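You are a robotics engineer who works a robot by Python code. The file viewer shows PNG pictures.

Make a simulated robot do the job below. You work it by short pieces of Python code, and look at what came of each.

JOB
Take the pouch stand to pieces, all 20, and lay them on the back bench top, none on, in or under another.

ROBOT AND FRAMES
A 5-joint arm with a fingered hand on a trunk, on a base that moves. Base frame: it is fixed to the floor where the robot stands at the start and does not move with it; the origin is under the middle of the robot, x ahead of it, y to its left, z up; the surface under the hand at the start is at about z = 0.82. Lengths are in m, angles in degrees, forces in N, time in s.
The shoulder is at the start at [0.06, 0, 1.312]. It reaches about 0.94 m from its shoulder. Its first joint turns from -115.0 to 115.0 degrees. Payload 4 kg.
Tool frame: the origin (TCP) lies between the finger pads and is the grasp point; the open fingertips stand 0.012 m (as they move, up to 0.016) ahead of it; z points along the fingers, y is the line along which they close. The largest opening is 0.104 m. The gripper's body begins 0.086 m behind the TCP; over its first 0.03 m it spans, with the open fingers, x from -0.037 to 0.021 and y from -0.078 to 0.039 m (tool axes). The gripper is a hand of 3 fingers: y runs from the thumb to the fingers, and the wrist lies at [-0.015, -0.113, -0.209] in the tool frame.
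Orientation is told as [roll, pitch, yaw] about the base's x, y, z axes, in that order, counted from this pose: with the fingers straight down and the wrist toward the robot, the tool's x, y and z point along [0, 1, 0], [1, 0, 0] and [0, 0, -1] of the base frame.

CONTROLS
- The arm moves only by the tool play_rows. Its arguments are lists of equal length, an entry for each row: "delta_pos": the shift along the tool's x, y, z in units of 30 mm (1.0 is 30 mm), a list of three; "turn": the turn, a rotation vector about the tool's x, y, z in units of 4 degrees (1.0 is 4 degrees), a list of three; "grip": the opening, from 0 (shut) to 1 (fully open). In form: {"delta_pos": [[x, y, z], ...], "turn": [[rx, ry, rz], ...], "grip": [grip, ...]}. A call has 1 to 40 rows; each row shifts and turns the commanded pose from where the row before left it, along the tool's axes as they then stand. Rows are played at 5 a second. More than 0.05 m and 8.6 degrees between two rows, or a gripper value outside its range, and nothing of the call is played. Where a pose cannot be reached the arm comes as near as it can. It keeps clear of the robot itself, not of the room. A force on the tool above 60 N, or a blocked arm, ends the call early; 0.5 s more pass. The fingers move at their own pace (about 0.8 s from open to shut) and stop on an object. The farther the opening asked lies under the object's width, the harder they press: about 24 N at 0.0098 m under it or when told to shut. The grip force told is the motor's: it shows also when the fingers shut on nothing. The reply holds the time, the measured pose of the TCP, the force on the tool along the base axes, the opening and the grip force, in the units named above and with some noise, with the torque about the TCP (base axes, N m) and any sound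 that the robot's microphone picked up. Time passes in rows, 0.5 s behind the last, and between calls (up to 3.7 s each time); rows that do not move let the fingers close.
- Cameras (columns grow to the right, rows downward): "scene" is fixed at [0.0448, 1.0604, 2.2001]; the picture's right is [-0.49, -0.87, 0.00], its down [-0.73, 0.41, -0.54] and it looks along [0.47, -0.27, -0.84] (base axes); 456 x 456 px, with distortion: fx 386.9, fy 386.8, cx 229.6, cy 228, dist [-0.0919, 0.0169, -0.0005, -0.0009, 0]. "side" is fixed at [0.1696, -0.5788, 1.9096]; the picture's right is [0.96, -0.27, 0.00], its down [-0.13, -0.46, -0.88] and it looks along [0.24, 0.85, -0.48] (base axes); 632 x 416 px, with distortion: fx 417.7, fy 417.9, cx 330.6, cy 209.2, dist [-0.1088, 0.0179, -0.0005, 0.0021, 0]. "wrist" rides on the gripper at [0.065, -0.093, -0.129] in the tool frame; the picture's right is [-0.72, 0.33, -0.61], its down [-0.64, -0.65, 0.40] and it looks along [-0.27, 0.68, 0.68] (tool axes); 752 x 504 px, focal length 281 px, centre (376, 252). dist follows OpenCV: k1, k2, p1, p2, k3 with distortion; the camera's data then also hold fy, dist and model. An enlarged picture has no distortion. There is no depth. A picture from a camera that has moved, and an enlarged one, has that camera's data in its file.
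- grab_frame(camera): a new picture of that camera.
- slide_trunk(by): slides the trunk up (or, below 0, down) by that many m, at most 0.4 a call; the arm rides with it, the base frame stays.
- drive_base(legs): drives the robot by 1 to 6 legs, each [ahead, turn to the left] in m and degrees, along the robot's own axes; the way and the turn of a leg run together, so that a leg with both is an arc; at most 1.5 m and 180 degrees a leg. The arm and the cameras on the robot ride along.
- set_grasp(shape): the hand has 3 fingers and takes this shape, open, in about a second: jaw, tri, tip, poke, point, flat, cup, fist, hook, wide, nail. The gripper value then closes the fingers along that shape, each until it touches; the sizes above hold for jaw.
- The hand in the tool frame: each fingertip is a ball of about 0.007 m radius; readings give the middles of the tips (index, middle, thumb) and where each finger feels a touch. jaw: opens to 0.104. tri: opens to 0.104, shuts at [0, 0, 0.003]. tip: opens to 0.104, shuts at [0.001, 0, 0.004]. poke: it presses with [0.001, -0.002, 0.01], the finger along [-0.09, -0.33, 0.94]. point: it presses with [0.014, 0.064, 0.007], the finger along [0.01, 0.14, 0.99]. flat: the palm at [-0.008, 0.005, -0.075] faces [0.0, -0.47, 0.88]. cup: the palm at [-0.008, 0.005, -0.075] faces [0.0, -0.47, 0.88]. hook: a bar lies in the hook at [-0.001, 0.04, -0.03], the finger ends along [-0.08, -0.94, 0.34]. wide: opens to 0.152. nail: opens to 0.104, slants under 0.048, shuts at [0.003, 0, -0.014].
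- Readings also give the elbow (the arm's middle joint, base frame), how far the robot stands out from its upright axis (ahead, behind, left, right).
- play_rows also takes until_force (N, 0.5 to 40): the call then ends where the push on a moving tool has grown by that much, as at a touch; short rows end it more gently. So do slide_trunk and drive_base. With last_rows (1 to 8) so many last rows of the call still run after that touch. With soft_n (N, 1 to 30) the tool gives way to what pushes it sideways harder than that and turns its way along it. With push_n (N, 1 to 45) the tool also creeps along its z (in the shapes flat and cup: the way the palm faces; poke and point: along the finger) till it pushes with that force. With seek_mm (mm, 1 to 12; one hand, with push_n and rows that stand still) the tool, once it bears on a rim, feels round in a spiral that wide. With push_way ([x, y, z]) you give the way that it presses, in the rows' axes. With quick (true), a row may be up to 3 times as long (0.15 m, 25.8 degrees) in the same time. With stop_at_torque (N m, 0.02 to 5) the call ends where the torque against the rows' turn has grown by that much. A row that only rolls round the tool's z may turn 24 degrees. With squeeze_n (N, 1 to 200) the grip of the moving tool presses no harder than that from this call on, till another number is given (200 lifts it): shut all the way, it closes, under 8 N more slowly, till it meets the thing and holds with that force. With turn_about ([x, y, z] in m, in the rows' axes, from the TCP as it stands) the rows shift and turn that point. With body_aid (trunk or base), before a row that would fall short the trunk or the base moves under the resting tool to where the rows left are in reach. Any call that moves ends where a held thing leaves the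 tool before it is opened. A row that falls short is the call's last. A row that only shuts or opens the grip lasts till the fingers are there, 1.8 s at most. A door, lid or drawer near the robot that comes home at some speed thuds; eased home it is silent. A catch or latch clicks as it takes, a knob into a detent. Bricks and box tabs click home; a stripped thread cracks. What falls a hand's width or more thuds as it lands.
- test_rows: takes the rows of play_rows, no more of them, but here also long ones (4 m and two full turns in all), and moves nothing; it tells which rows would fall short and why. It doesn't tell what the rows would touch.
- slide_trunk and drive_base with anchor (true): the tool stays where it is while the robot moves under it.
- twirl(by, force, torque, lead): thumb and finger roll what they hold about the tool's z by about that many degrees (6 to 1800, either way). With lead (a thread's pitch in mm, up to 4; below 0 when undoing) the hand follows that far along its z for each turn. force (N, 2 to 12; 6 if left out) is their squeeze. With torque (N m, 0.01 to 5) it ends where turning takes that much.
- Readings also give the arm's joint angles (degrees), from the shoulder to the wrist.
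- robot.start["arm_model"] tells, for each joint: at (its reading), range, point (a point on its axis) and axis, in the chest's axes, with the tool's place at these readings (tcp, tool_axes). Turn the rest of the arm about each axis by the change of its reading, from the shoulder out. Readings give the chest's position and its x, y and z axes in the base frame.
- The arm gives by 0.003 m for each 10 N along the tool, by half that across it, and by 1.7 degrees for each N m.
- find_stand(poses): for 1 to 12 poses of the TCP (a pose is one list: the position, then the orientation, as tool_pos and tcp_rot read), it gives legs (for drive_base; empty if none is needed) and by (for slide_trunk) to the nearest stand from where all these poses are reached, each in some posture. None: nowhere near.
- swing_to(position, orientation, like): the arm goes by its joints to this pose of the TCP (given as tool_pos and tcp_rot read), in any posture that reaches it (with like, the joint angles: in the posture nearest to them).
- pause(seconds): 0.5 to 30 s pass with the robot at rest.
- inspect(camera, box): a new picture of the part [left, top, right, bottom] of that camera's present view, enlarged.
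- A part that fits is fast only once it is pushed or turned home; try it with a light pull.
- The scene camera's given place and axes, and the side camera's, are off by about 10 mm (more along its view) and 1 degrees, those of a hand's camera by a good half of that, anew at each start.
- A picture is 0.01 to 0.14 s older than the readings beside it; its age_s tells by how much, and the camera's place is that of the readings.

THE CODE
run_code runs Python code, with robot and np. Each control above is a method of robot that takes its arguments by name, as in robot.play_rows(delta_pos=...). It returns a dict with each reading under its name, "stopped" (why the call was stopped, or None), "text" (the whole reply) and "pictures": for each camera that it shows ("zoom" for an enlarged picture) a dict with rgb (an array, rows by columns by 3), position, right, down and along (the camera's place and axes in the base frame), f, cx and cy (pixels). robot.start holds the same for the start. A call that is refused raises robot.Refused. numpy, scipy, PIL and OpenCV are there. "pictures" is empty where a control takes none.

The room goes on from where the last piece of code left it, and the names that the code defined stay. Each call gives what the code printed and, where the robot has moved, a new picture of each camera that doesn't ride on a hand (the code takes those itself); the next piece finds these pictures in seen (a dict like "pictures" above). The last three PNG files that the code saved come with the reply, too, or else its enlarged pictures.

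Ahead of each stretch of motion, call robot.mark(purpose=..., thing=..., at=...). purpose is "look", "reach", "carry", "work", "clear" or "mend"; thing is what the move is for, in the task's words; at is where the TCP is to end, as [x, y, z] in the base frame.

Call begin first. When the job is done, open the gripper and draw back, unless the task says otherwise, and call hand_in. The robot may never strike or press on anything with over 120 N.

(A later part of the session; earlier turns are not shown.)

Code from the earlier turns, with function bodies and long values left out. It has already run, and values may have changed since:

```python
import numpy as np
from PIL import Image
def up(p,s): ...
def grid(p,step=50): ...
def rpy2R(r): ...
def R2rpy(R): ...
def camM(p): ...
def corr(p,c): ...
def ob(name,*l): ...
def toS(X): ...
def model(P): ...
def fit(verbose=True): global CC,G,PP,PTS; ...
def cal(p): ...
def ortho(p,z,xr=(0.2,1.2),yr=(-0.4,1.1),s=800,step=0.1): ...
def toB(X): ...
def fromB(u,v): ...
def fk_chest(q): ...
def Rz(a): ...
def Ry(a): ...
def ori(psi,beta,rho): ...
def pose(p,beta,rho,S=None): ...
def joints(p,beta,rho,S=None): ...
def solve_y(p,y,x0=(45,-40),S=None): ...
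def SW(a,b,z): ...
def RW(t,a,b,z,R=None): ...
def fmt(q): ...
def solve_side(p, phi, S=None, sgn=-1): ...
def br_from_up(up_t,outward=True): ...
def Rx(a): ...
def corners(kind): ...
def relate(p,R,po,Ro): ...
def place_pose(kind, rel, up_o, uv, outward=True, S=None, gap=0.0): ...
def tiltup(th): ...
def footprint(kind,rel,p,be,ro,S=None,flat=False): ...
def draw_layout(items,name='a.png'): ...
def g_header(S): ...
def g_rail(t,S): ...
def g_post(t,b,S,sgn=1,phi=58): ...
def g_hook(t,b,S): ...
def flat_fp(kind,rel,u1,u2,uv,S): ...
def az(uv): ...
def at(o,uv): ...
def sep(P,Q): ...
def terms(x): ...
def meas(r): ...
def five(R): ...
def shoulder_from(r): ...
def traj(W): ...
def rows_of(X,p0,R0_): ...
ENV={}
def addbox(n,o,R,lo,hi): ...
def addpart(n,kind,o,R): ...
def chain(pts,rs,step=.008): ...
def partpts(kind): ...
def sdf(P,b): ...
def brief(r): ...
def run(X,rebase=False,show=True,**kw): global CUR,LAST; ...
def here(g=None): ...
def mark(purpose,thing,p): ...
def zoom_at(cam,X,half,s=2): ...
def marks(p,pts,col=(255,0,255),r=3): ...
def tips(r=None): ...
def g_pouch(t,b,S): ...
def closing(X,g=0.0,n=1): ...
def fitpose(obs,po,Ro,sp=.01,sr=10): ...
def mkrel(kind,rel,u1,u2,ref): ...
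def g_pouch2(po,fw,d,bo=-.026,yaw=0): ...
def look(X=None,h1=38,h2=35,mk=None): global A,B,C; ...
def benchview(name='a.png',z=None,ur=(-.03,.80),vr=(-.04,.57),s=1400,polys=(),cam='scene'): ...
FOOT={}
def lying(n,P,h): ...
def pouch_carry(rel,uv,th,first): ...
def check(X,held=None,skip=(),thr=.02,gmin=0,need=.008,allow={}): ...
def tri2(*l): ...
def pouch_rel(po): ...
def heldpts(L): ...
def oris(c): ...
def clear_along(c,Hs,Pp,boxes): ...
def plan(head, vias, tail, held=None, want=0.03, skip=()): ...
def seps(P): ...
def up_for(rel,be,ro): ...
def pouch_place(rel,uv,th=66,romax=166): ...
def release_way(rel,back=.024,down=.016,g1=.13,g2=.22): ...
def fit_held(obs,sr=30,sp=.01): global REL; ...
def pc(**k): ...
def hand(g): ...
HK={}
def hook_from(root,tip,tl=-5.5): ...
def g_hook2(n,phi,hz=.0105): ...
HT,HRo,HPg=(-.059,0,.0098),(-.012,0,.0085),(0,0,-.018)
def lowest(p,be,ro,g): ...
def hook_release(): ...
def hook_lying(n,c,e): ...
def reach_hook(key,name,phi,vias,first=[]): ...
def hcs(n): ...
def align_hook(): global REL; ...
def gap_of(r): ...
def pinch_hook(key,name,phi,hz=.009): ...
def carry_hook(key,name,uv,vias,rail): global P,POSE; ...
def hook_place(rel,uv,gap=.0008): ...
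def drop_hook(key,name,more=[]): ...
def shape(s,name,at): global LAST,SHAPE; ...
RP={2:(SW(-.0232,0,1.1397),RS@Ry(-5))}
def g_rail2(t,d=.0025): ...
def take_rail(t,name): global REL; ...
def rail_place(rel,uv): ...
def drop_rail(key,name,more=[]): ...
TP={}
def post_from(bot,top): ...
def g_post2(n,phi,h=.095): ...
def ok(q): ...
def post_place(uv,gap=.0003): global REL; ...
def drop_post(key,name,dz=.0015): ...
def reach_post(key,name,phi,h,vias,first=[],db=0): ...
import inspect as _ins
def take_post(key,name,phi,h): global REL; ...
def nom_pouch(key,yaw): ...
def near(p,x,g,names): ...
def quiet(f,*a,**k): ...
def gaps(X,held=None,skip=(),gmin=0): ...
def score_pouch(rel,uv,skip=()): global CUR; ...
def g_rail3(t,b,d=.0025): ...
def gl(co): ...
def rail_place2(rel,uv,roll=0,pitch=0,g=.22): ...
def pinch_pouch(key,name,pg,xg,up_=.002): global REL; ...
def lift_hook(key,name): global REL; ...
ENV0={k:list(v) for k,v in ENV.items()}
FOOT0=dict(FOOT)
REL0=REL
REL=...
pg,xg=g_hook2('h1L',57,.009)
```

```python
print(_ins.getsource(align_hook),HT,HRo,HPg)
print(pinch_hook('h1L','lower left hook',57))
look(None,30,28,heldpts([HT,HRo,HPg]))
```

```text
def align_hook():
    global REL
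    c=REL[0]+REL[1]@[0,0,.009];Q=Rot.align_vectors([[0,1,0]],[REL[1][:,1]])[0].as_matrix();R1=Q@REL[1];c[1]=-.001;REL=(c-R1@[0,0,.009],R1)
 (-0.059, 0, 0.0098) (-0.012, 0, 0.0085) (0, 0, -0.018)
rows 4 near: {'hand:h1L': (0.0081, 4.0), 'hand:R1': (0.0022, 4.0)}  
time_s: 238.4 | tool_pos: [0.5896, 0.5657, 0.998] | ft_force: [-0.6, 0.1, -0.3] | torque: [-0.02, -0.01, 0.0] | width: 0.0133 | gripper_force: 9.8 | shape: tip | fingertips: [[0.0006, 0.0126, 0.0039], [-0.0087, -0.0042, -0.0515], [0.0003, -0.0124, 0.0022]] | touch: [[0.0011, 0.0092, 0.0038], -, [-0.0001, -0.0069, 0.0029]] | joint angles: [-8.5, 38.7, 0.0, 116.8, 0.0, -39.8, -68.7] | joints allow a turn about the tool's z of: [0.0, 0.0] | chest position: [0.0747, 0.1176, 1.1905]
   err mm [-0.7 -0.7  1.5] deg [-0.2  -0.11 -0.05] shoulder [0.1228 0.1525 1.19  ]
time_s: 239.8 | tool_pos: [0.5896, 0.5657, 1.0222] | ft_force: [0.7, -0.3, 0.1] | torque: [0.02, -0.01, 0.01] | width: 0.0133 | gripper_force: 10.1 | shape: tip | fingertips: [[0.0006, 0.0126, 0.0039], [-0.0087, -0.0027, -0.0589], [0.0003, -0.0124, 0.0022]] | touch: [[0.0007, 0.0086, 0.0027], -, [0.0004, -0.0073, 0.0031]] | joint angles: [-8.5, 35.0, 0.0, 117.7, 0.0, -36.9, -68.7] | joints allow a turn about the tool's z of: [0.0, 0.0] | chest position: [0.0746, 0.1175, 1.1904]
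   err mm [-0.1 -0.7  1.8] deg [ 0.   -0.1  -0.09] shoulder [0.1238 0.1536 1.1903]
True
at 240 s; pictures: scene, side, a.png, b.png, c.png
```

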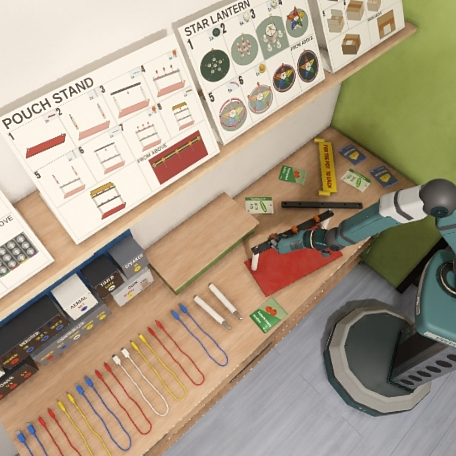

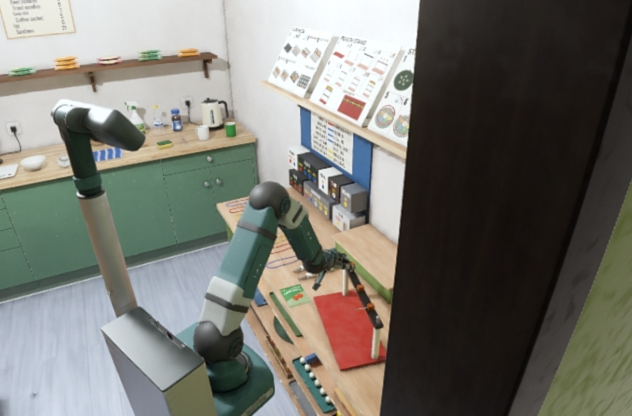

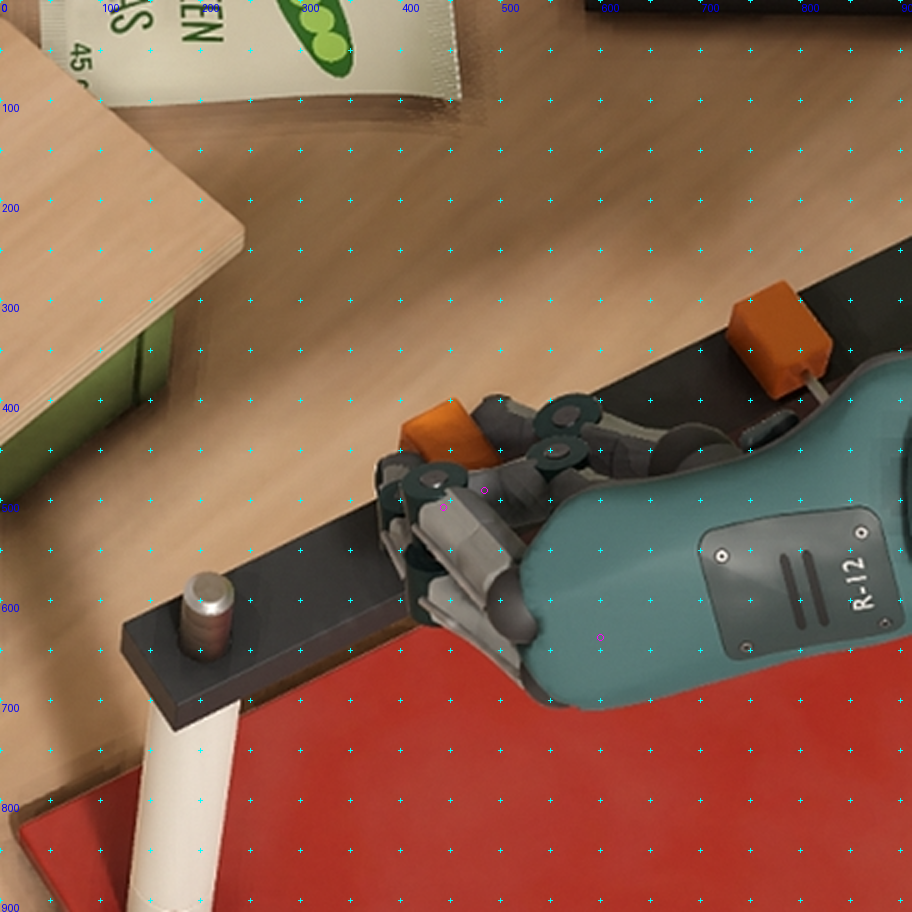

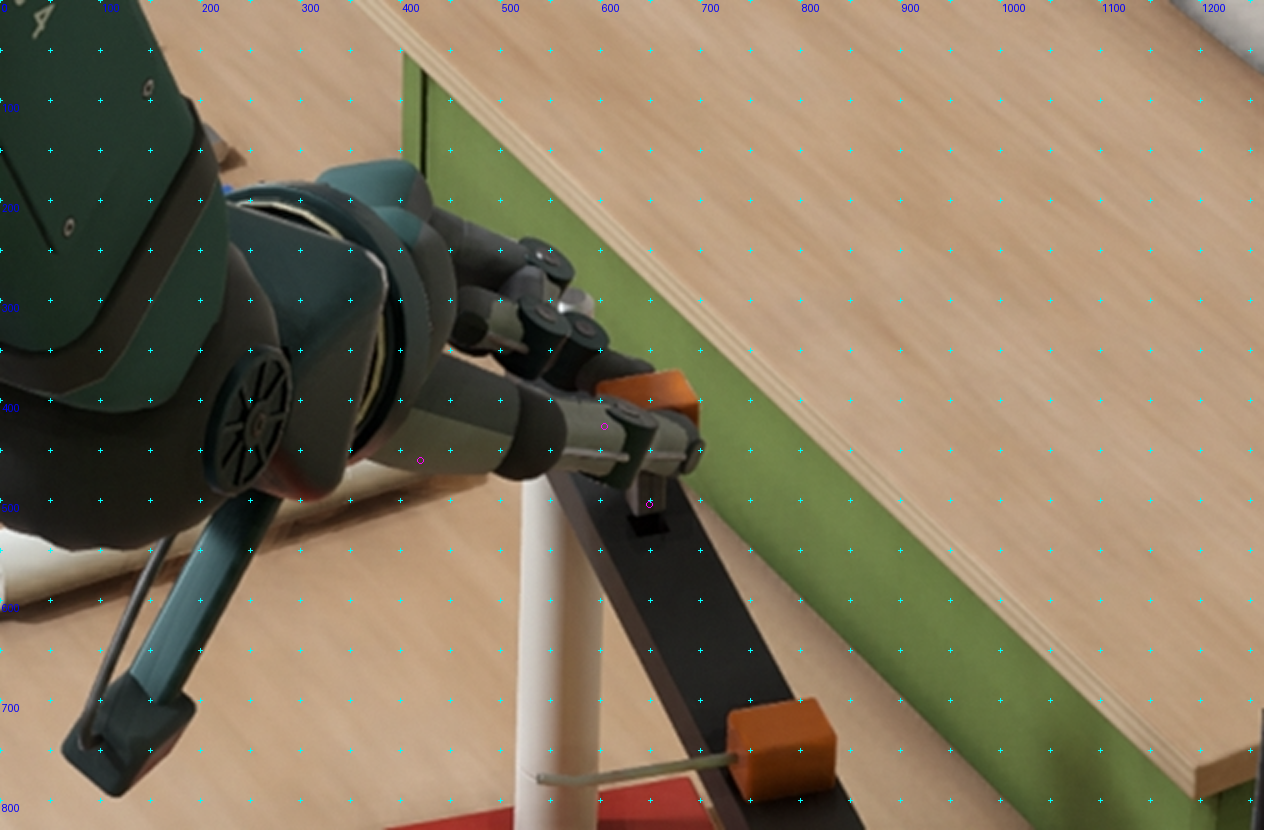

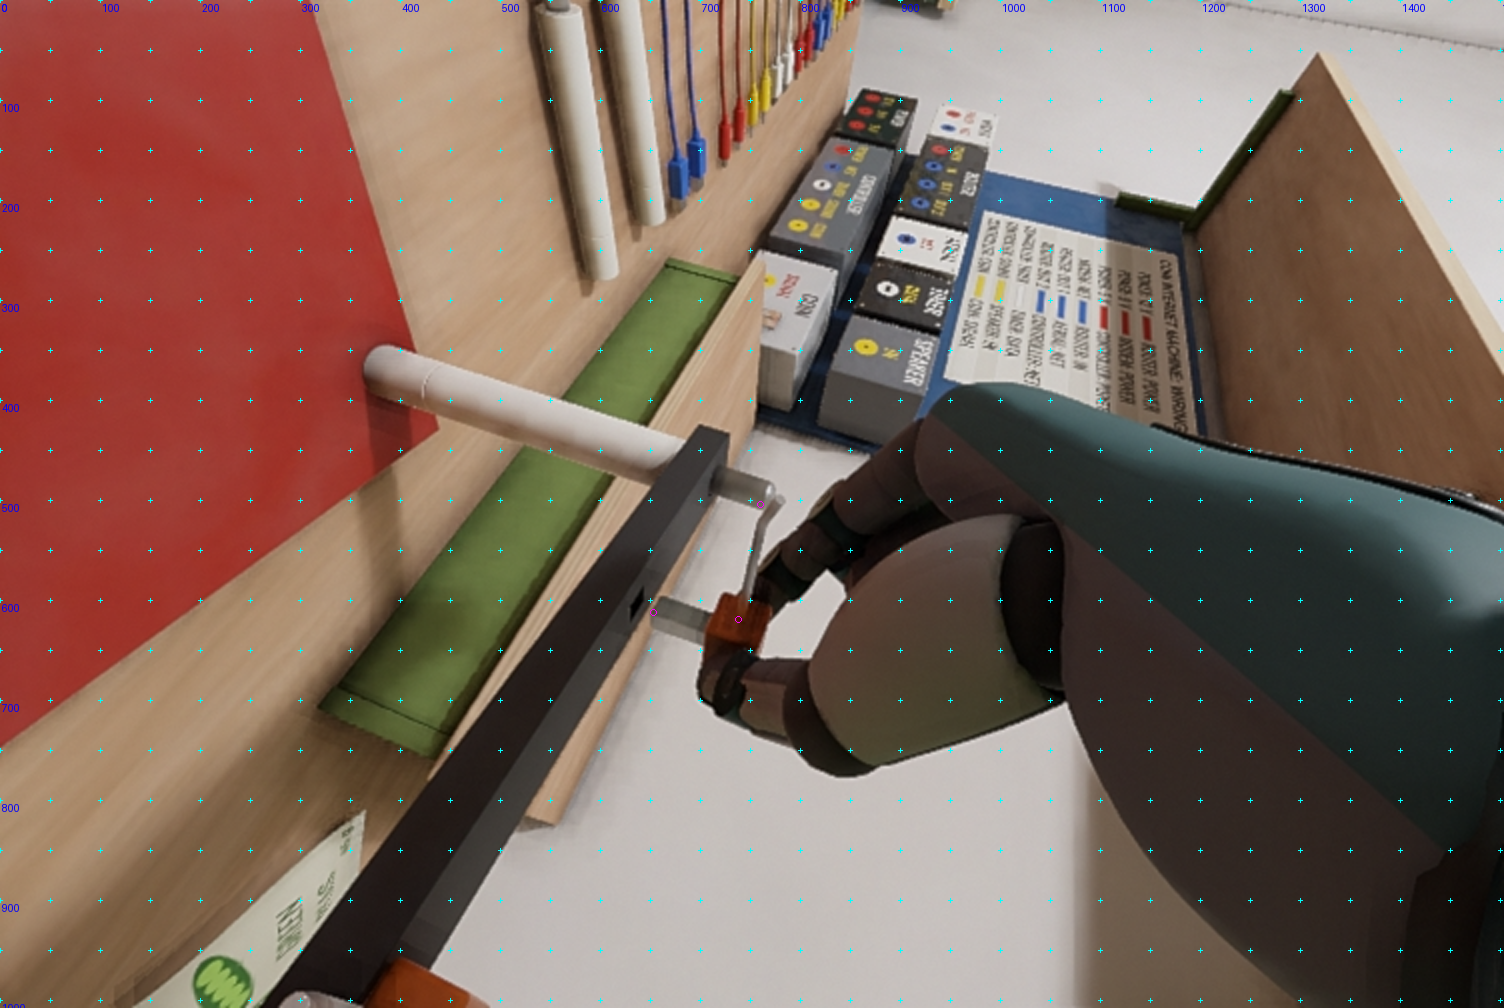

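```python
print(carry_hook('h1L','lower left hook',(1.10,.052),[(np.array([.52,.63,1.04]),55,-35,0,.3),(np.array([.43,.74,.96]),50,12,0,.3)],'R1'))
look(None,25,25,heldpts([HT,HRo,HPg]))
```

```text
place [0.3721 0.8099 0.8347] 49 48 [-31  67  84 -19  48] finger gap 0.0053 [1.1112 0.0477] {'cable': 0.05, 'T2R': 0.052, 'T2L': 0.053}
vias [([0.572, 0.576, 1.04], 61, -60), ([0.407, 0.768, 0.912], 50, 23)]
rows 20 near: {'part:R1': (0.0061, 0.0), 'part:bench': (0.0008, 20.0), 'hand:bench': (0.0053, 20.0), 'hand:T2R': (0.023, 20.0), 'hand:T2L': (0.0229, 20.0)}  
time_s: 244.4 | tool_pos: [0.3721, 0.8082, 0.8353] | ft_force: [-0.1, 0.3, -0.6] | torque: [0.0, -0.01, 0.02] | width: 0.0133 | gripper_force: 10.5 | shape: tip | fingertips: [[0.0006, 0.0126, 0.0039], [-0.0087, -0.0027, -0.0589], [0.001, -0.0118, 0.0028]] | touch: [[0.0015, 0.0082, 0.0033], -, [-0.0006, -0.0069, 0.003]] | joint angles: [-30.7, 66.6, 0.0, 84.1, 0.0, -19.5, 48.0] | joints allow a turn about the tool's z of: [0.0, 0.0] | chest position: [0.0746, 0.1176, 1.1905]
   err mm [ 0.  -1.7  0.6] deg [ 0.24 -0.21  0.07] shoulder [0.1228 0.1517 1.19  ]
True
at 244 s; pictures: scene, side, a.png, b.png, c.png
```

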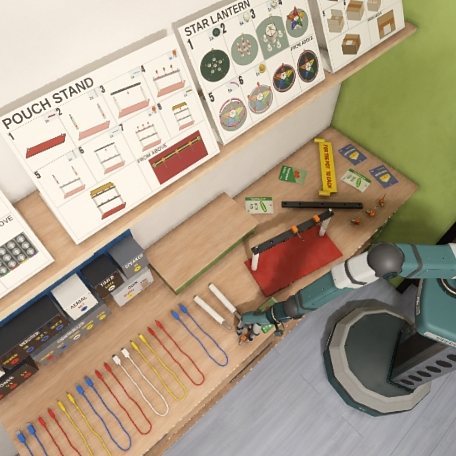

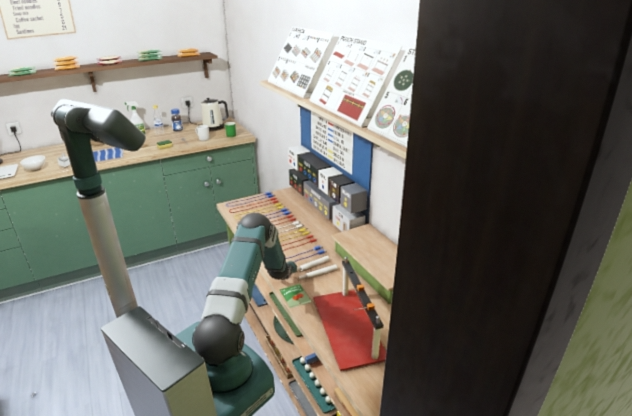

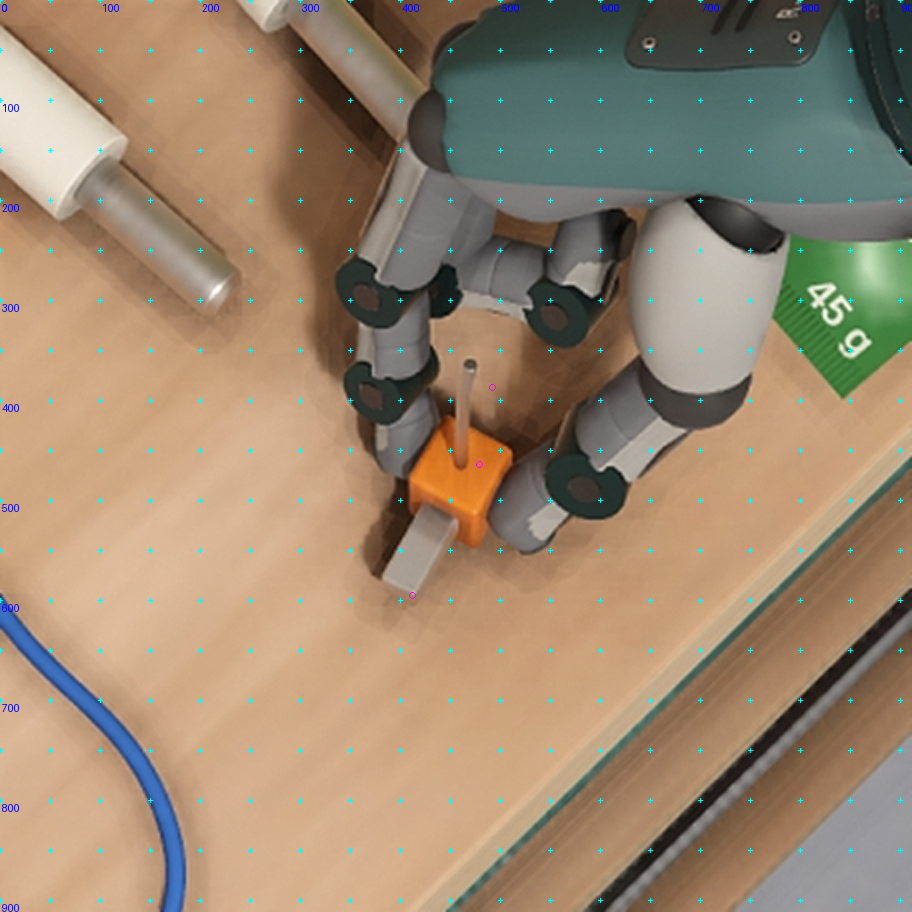

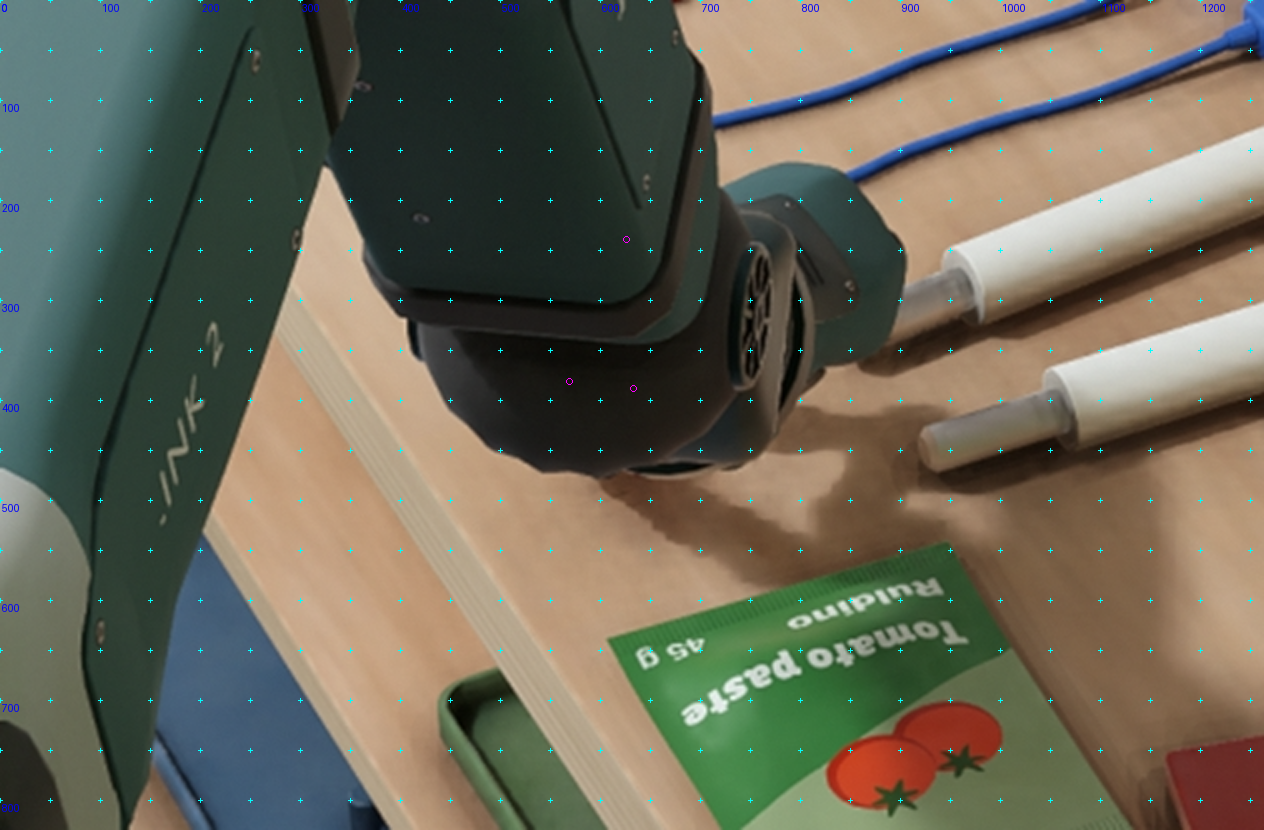

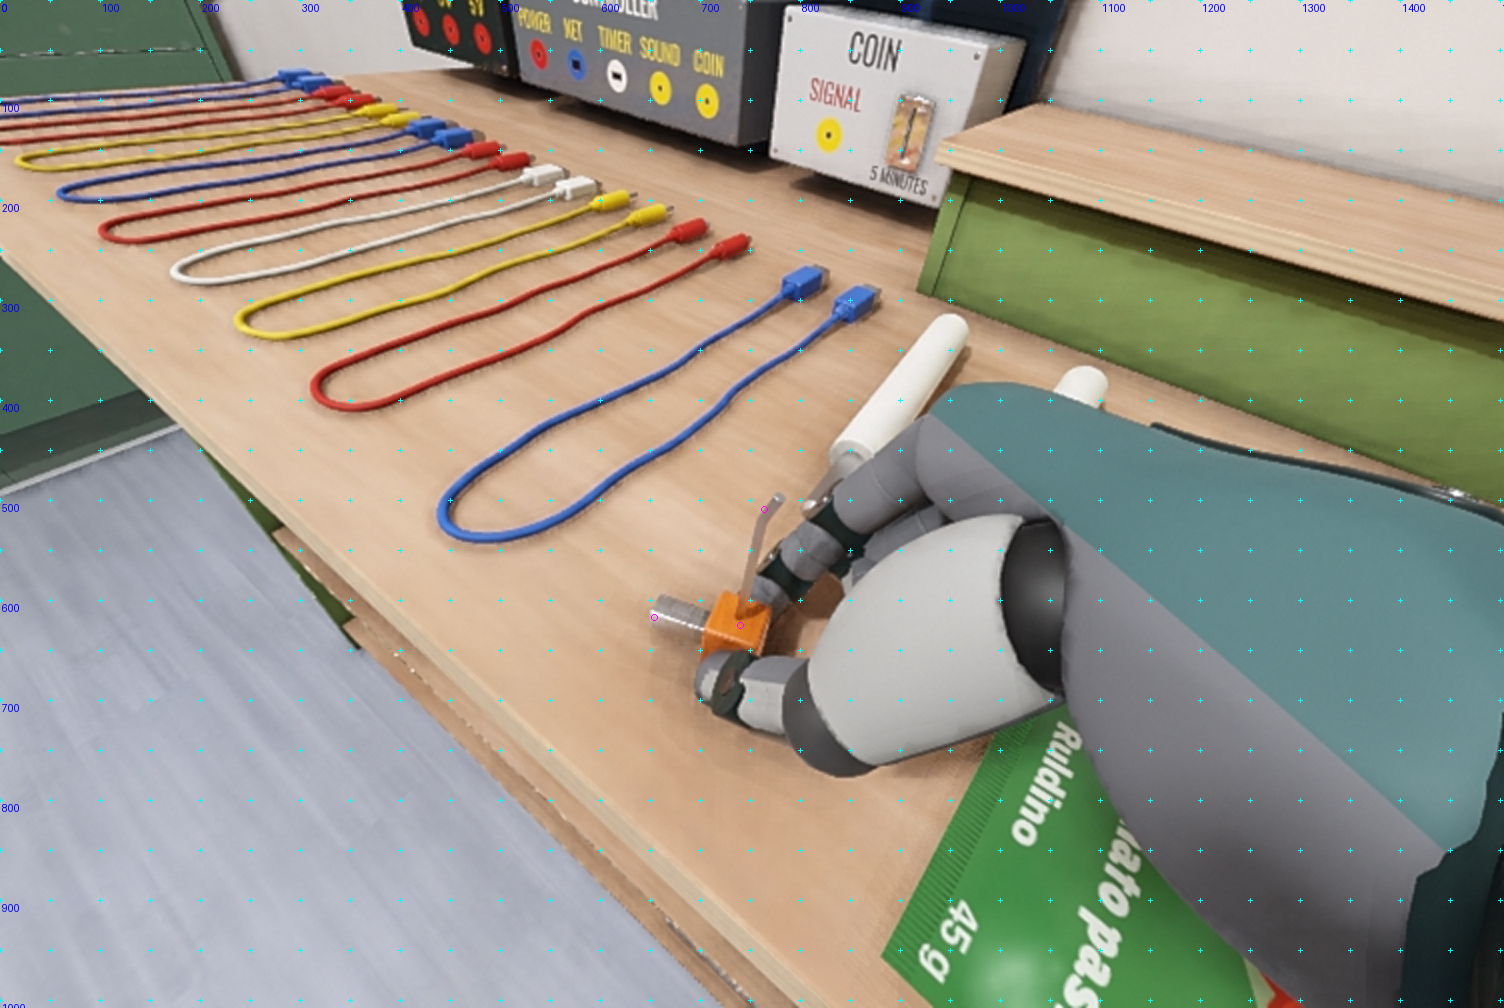

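```python
print(drop_hook('h1L','lower left hook'))
Xc=SW(-.03,-.02,.99)
A=zoom_at('scene',Xc,32);B=zoom_at('side',Xc,32)
mk=np.array([HK[k][0]+HK[k][1]@[x,y,.015] for k in('h1M','h1R') for x in(-.0115,.0115) for y in(-.0075,.0075)])
for im,n in((A,'a'),(B,'b')): Image.fromarray(grid(marks(im,mk))).save(n+'.png')
C=up(robot.grab_frame(camera='wrist')['pictures']['wrist'],2);Image.fromarray(C['rgb']).save('c.png')
```

```text
rows 6 near: {'hand:bench': (0.0053, 0.0), 'hand:h1L': (-0.0013, 0.0)}  
time_s: 246.6 | tool_pos: [0.3753, 0.8048, 0.9215] | ft_force: [-0.7, -1.0, -0.4] | torque: [-0.04, -0.01, -0.02] | width: 0.0355 | gripper_force: 0.0 | shape: tip | fingertips: [[-0.0009, 0.0243, 0.0035], [-0.009, -0.0044, -0.0479], [0.0004, -0.0242, 0.0032]] | joint angles: [-30.6, 54.5, 0.0, 85.9, 0.0, -2.2, 43.1] | joints allow a turn about the tool's z of: [0.0, 0.0] | chest position: [0.0746, 0.1177, 1.1905]
   err mm [ 1.3 -1.6  1.8] deg [ 0.09 -0.31  0.12] shoulder [0.125  0.1521 1.1899]
True
at 247 s; pictures: scene, side, a.png, b.png, c.png
```

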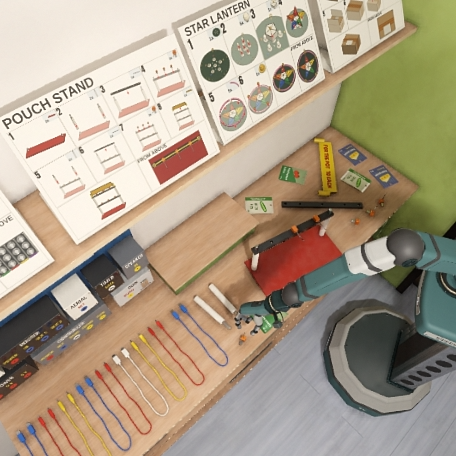

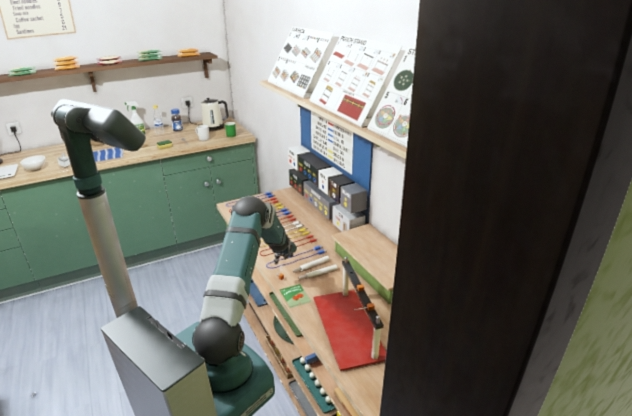

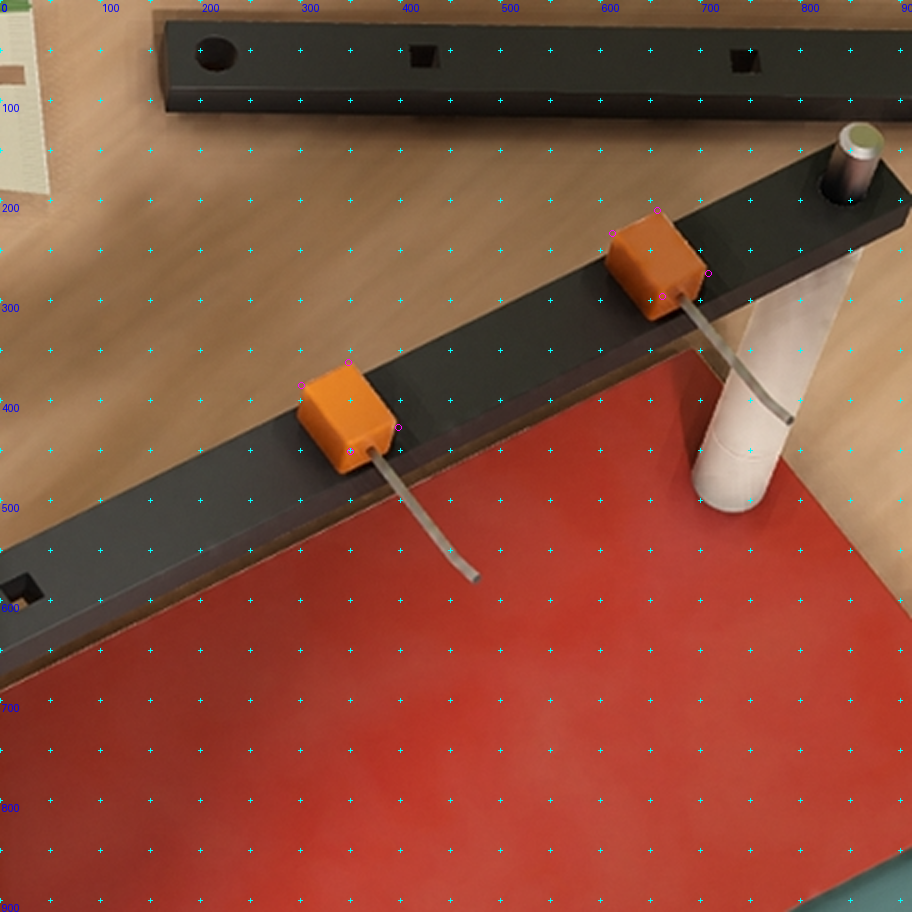

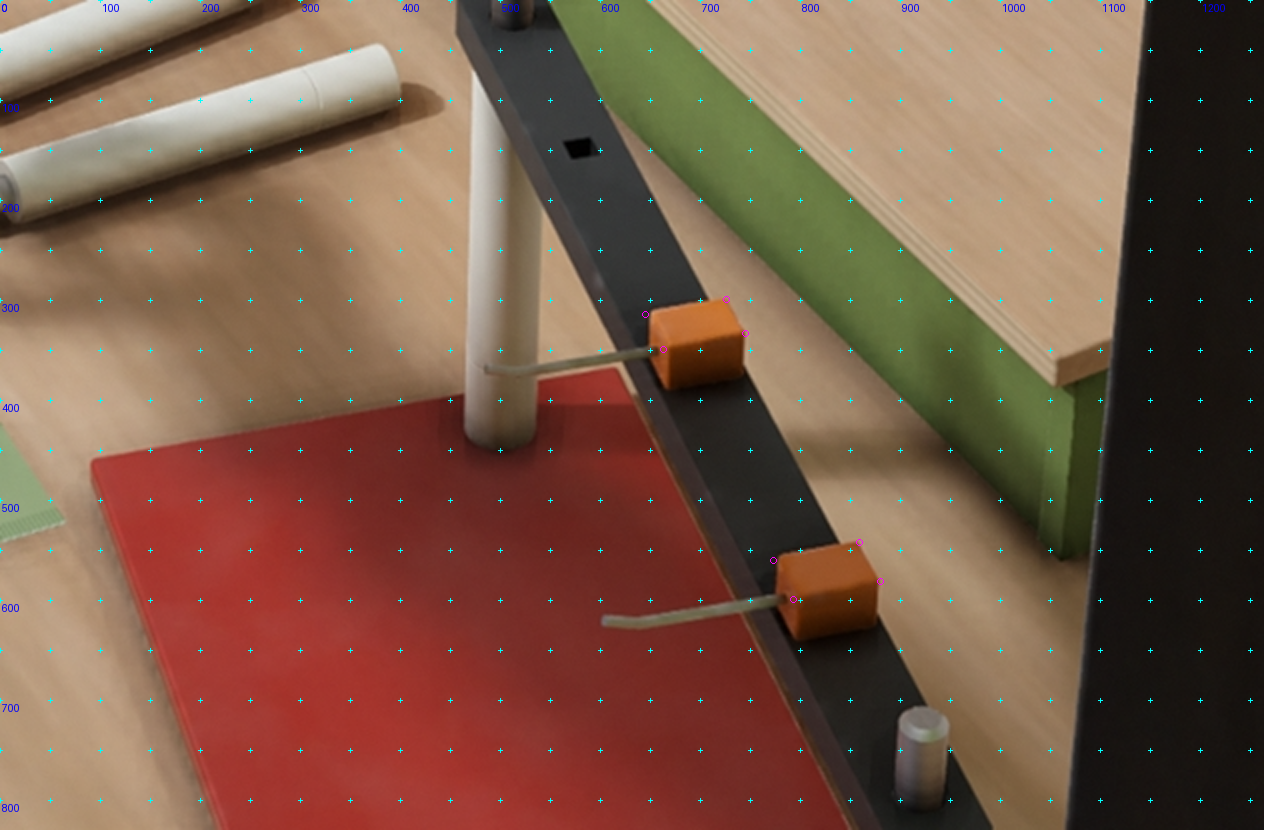

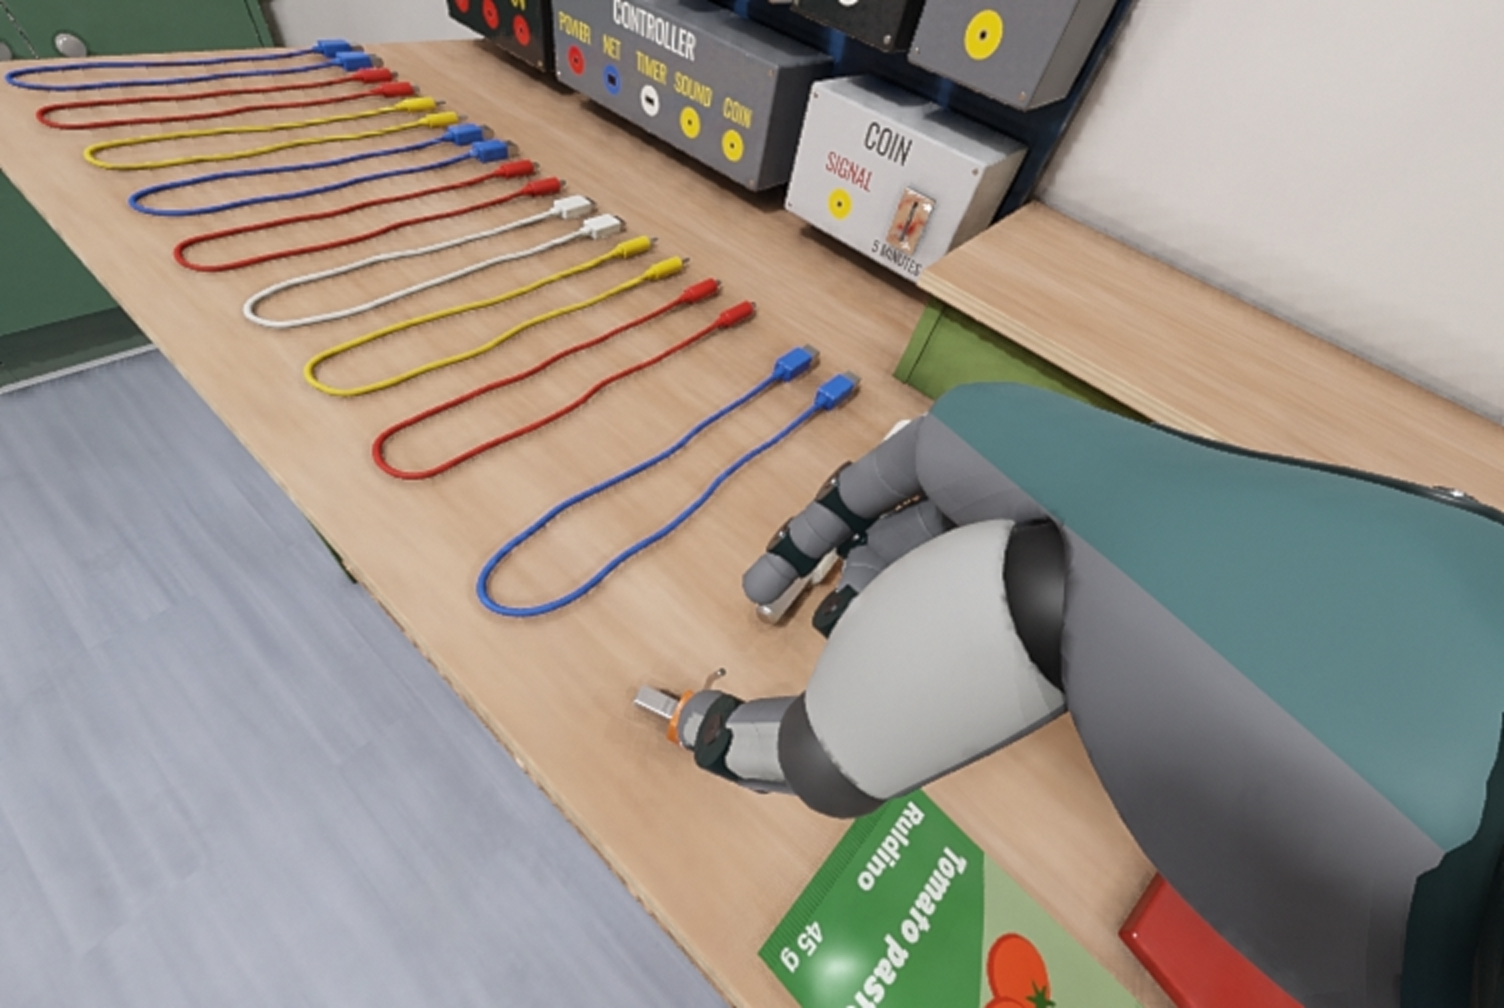

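```python
if reach_hook('h1M','lower middle hook',60,[(np.array([.43,.70,.98]),48,10,.33,.3),(np.array([.52,.55,1.04]),58,-40,.34,.3)]):
    print(pinch_hook('h1M','lower middle hook',60))
    look(None,30,28,heldpts([HT,HRo,HPg]))
```

```text
vias [([0.498, 0.594, 1.004], 54, -25), ([0.557, 0.491, 1.038], 61, -58)]
rows 17 near: {'hand:h1M': (0.0173, 17.0)}  
time_s: 250.5 | tool_pos: [0.5757, 0.4682, 1.0194] | ft_force: [0.2, -0.1, 0.4] | torque: [-0.01, 0.03, 0.0] | width: 0.033 | gripper_force: 0.1 | shape: tip | fingertips: [[0.0008, 0.0233, 0.0036], [-0.009, -0.0034, -0.0476], [0.0, -0.0228, 0.0031]] | joint angles: [-2.2, 30.1, 0.0, 132.2, 0.0, -48.7, -70.8] | joints allow a turn about the tool's z of: [0.0, 0.0] | chest position: [0.0746, 0.1175, 1.1905]
   err mm [-0.9 -0.   0.3] deg [ 0.01  0.1  -0.01] shoulder [0.1223 0.1533 1.1889]
rows 4 near: {'hand:h1M': (0.0081, 4.0), 'hand:R1': (0.002, 4.0)}  
time_s: 252.9 | tool_pos: [0.5886, 0.4661, 0.9973] | ft_force: [-0.3, 1.0, -0.6] | torque: [-0.01, 0.01, 0.03] | width: 0.0123 | gripper_force: 10.0 | shape: tip | fingertips: [[0.0011, 0.0122, 0.0042], [-0.0089, -0.0022, -0.0498], [-0.0002, -0.0142, 0.0031]] | touch: [[-0.0001, 0.0083, 0.004], -, [0.0003, -0.0087, 0.0032]] | joint angles: [-1.4, 34.8, 0.0, 129.7, 0.0, -50.8, -70.9] | joints allow a turn about the tool's z of: [0.0, 0.0] | chest position: [0.0748, 0.1176, 1.1904]
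   err mm [-0.1 -1.3  1.2] deg [-0.1   0.01  0.02] shoulder [0.1237 0.1522 1.19  ]
time_s: 254.3 | tool_pos: [0.5871, 0.4664, 1.0219] | ft_force: [0.5, -1.1, 0.3] | torque: [-0.01, 0.0, 0.0] | width: 0.0114 | gripper_force: 10.4 | shape: tip | fingertips: [[0.0001, 0.0115, 0.0044], [-0.0079, -0.0034, -0.0578], [0.0, -0.0128, 0.0033]] | touch: [[-0.0006, 0.0086, 0.0039], -, [0.0001, -0.0078, 0.0031]] | joint angles: [-1.5, 30.5, 0.0, 130.6, 0.0, -47.4, -70.9] | joints allow a turn about the tool's z of: [0.0, 0.0] | chest position: [0.0747, 0.1175, 1.1905]
   err mm [-1.  -1.   1.8] deg [-0.1   0.01 -0.02] shoulder [0.123  0.1519 1.1901]
True
at 254 s; pictures: scene, side, a.png, b.png, c.png
```

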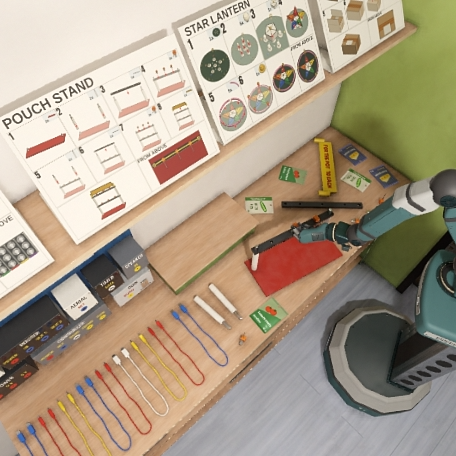

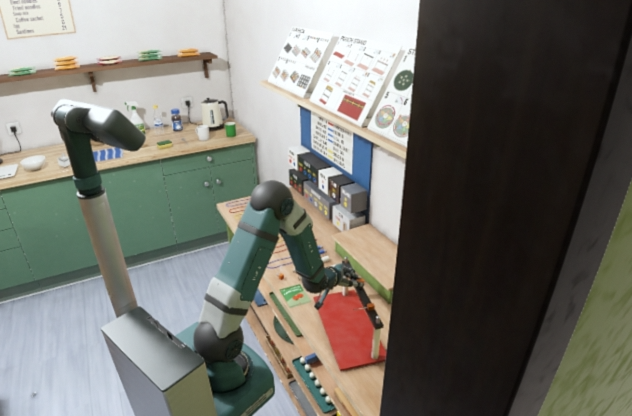

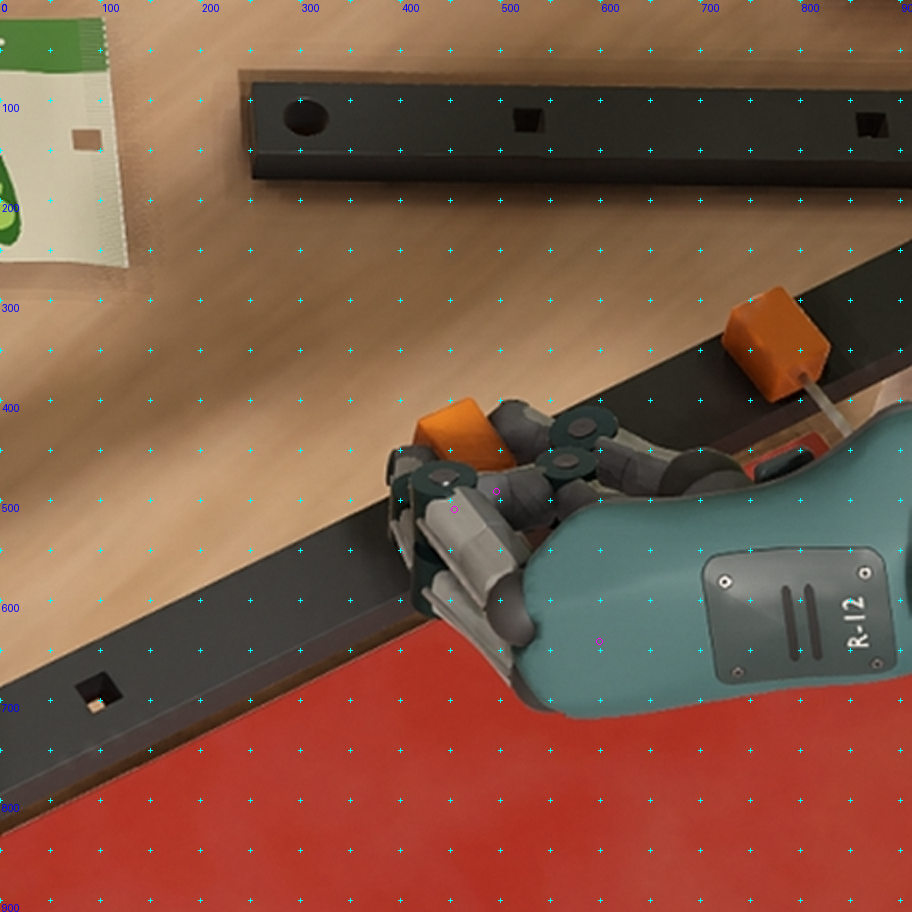

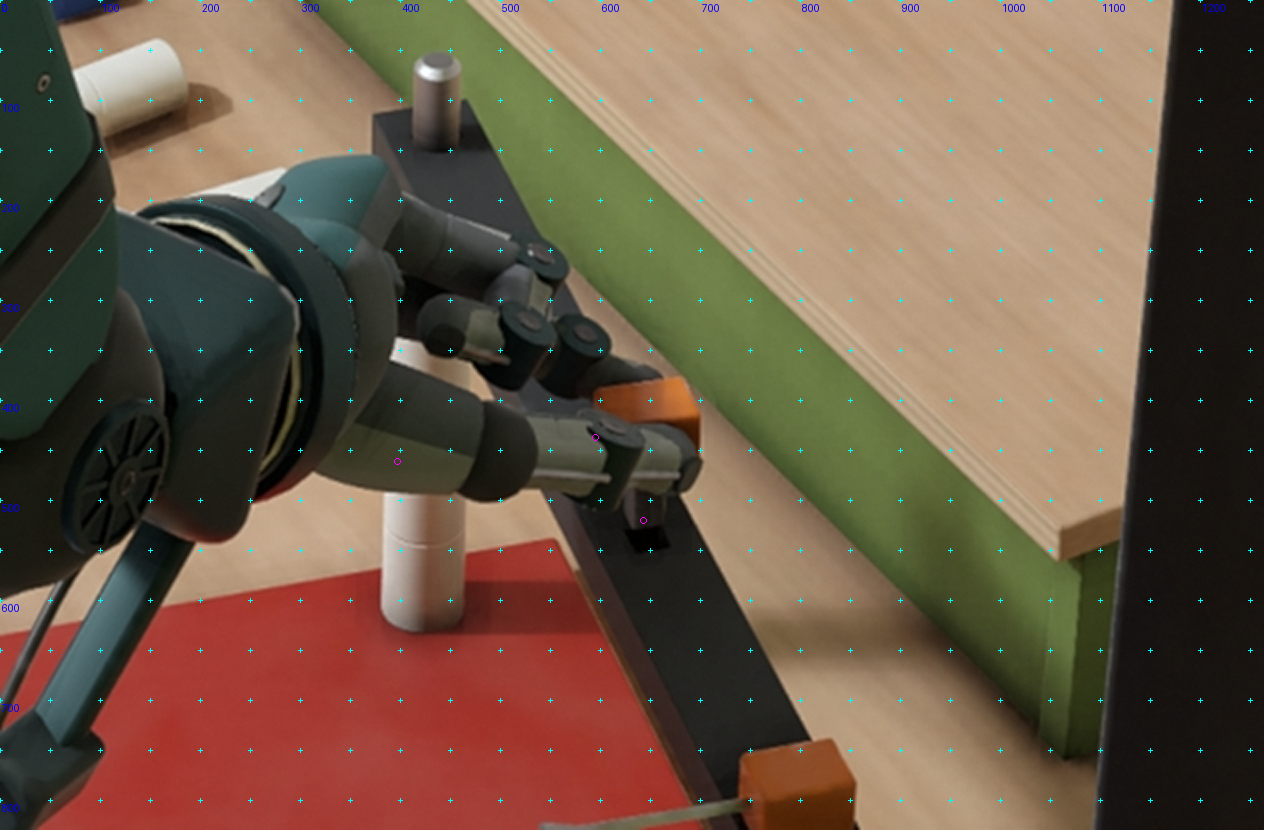

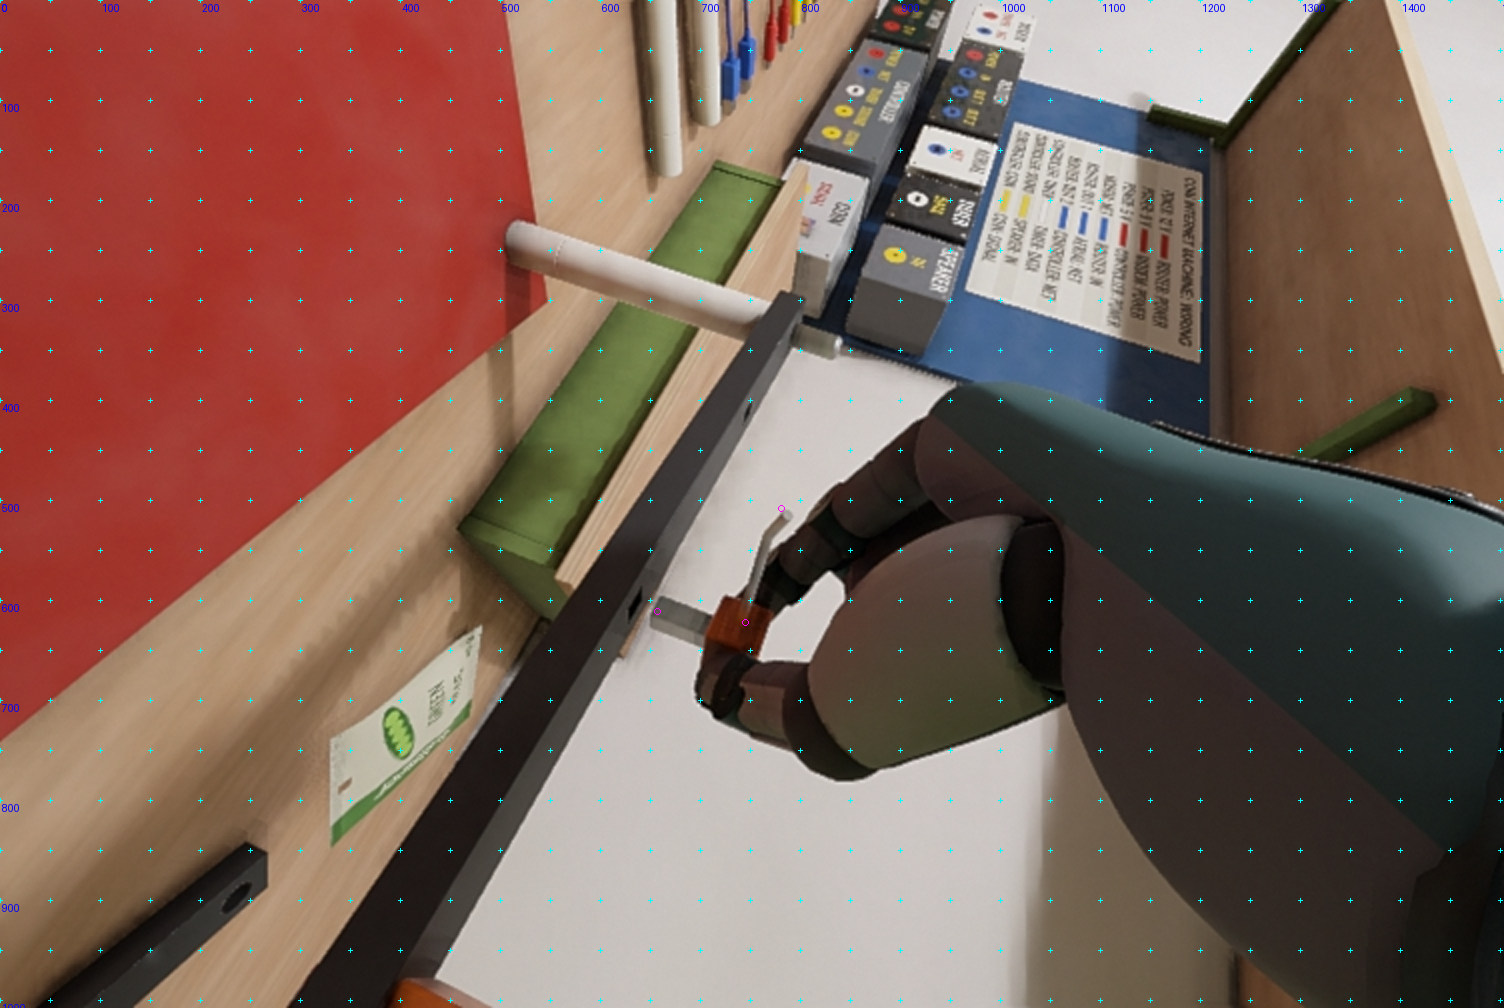

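```python
print(carry_hook('h1M','lower middle hook',(.812,.037),[(np.array([.53,.49,1.03]),55,-38,0,.3),(np.array([.46,.52,.94]),46,15,0,.3)],'R1'))
look(None,25,25,heldpts([HT,HRo,HPg]))
```

```text
place [0.4242 0.5263 0.8348] 47 45 [-11  53 129 -49  45] finger gap 0.0053 [0.8238 0.0362] {'base': 0.036}
vias [([0.573, 0.468, 1.039], 63, -63), ([0.452, 0.516, 0.916], 49, 17)]
rows 21 near: {'part:R1': (0.006, 0.0), 'part:bench': (0.0008, 21.0), 'hand:bench': (0.0053, 21.0), 'hand:base': (0.0118, 21.0)}  
time_s: 258.9 | tool_pos: [0.4258, 0.526, 0.8358] | ft_force: [-0.3, -0.4, 0.3] | torque: [-0.02, 0.03, -0.01] | width: 0.0114 | gripper_force: 9.9 | shape: tip | fingertips: [[0.0001, 0.0115, 0.0044], [-0.0079, -0.0034, -0.0578], [0.0, -0.0128, 0.0033]] | touch: [[0.0002, 0.008, 0.004], -, [0.0001, -0.0085, 0.0033]] | joint angles: [-11.3, 53.2, 0.0, 129.1, 0.0, -49.3, 44.8] | joints allow a turn about the tool's z of: [0.0, 0.0] | chest position: [0.0747, 0.1177, 1.1905]
   err mm [ 1.6 -0.3  1. ] deg [ 0.04 -0.2   0.12] shoulder [0.1237 0.1519 1.1893]
True
at 259 s; pictures: scene, side, a.png, b.png, c.png
```

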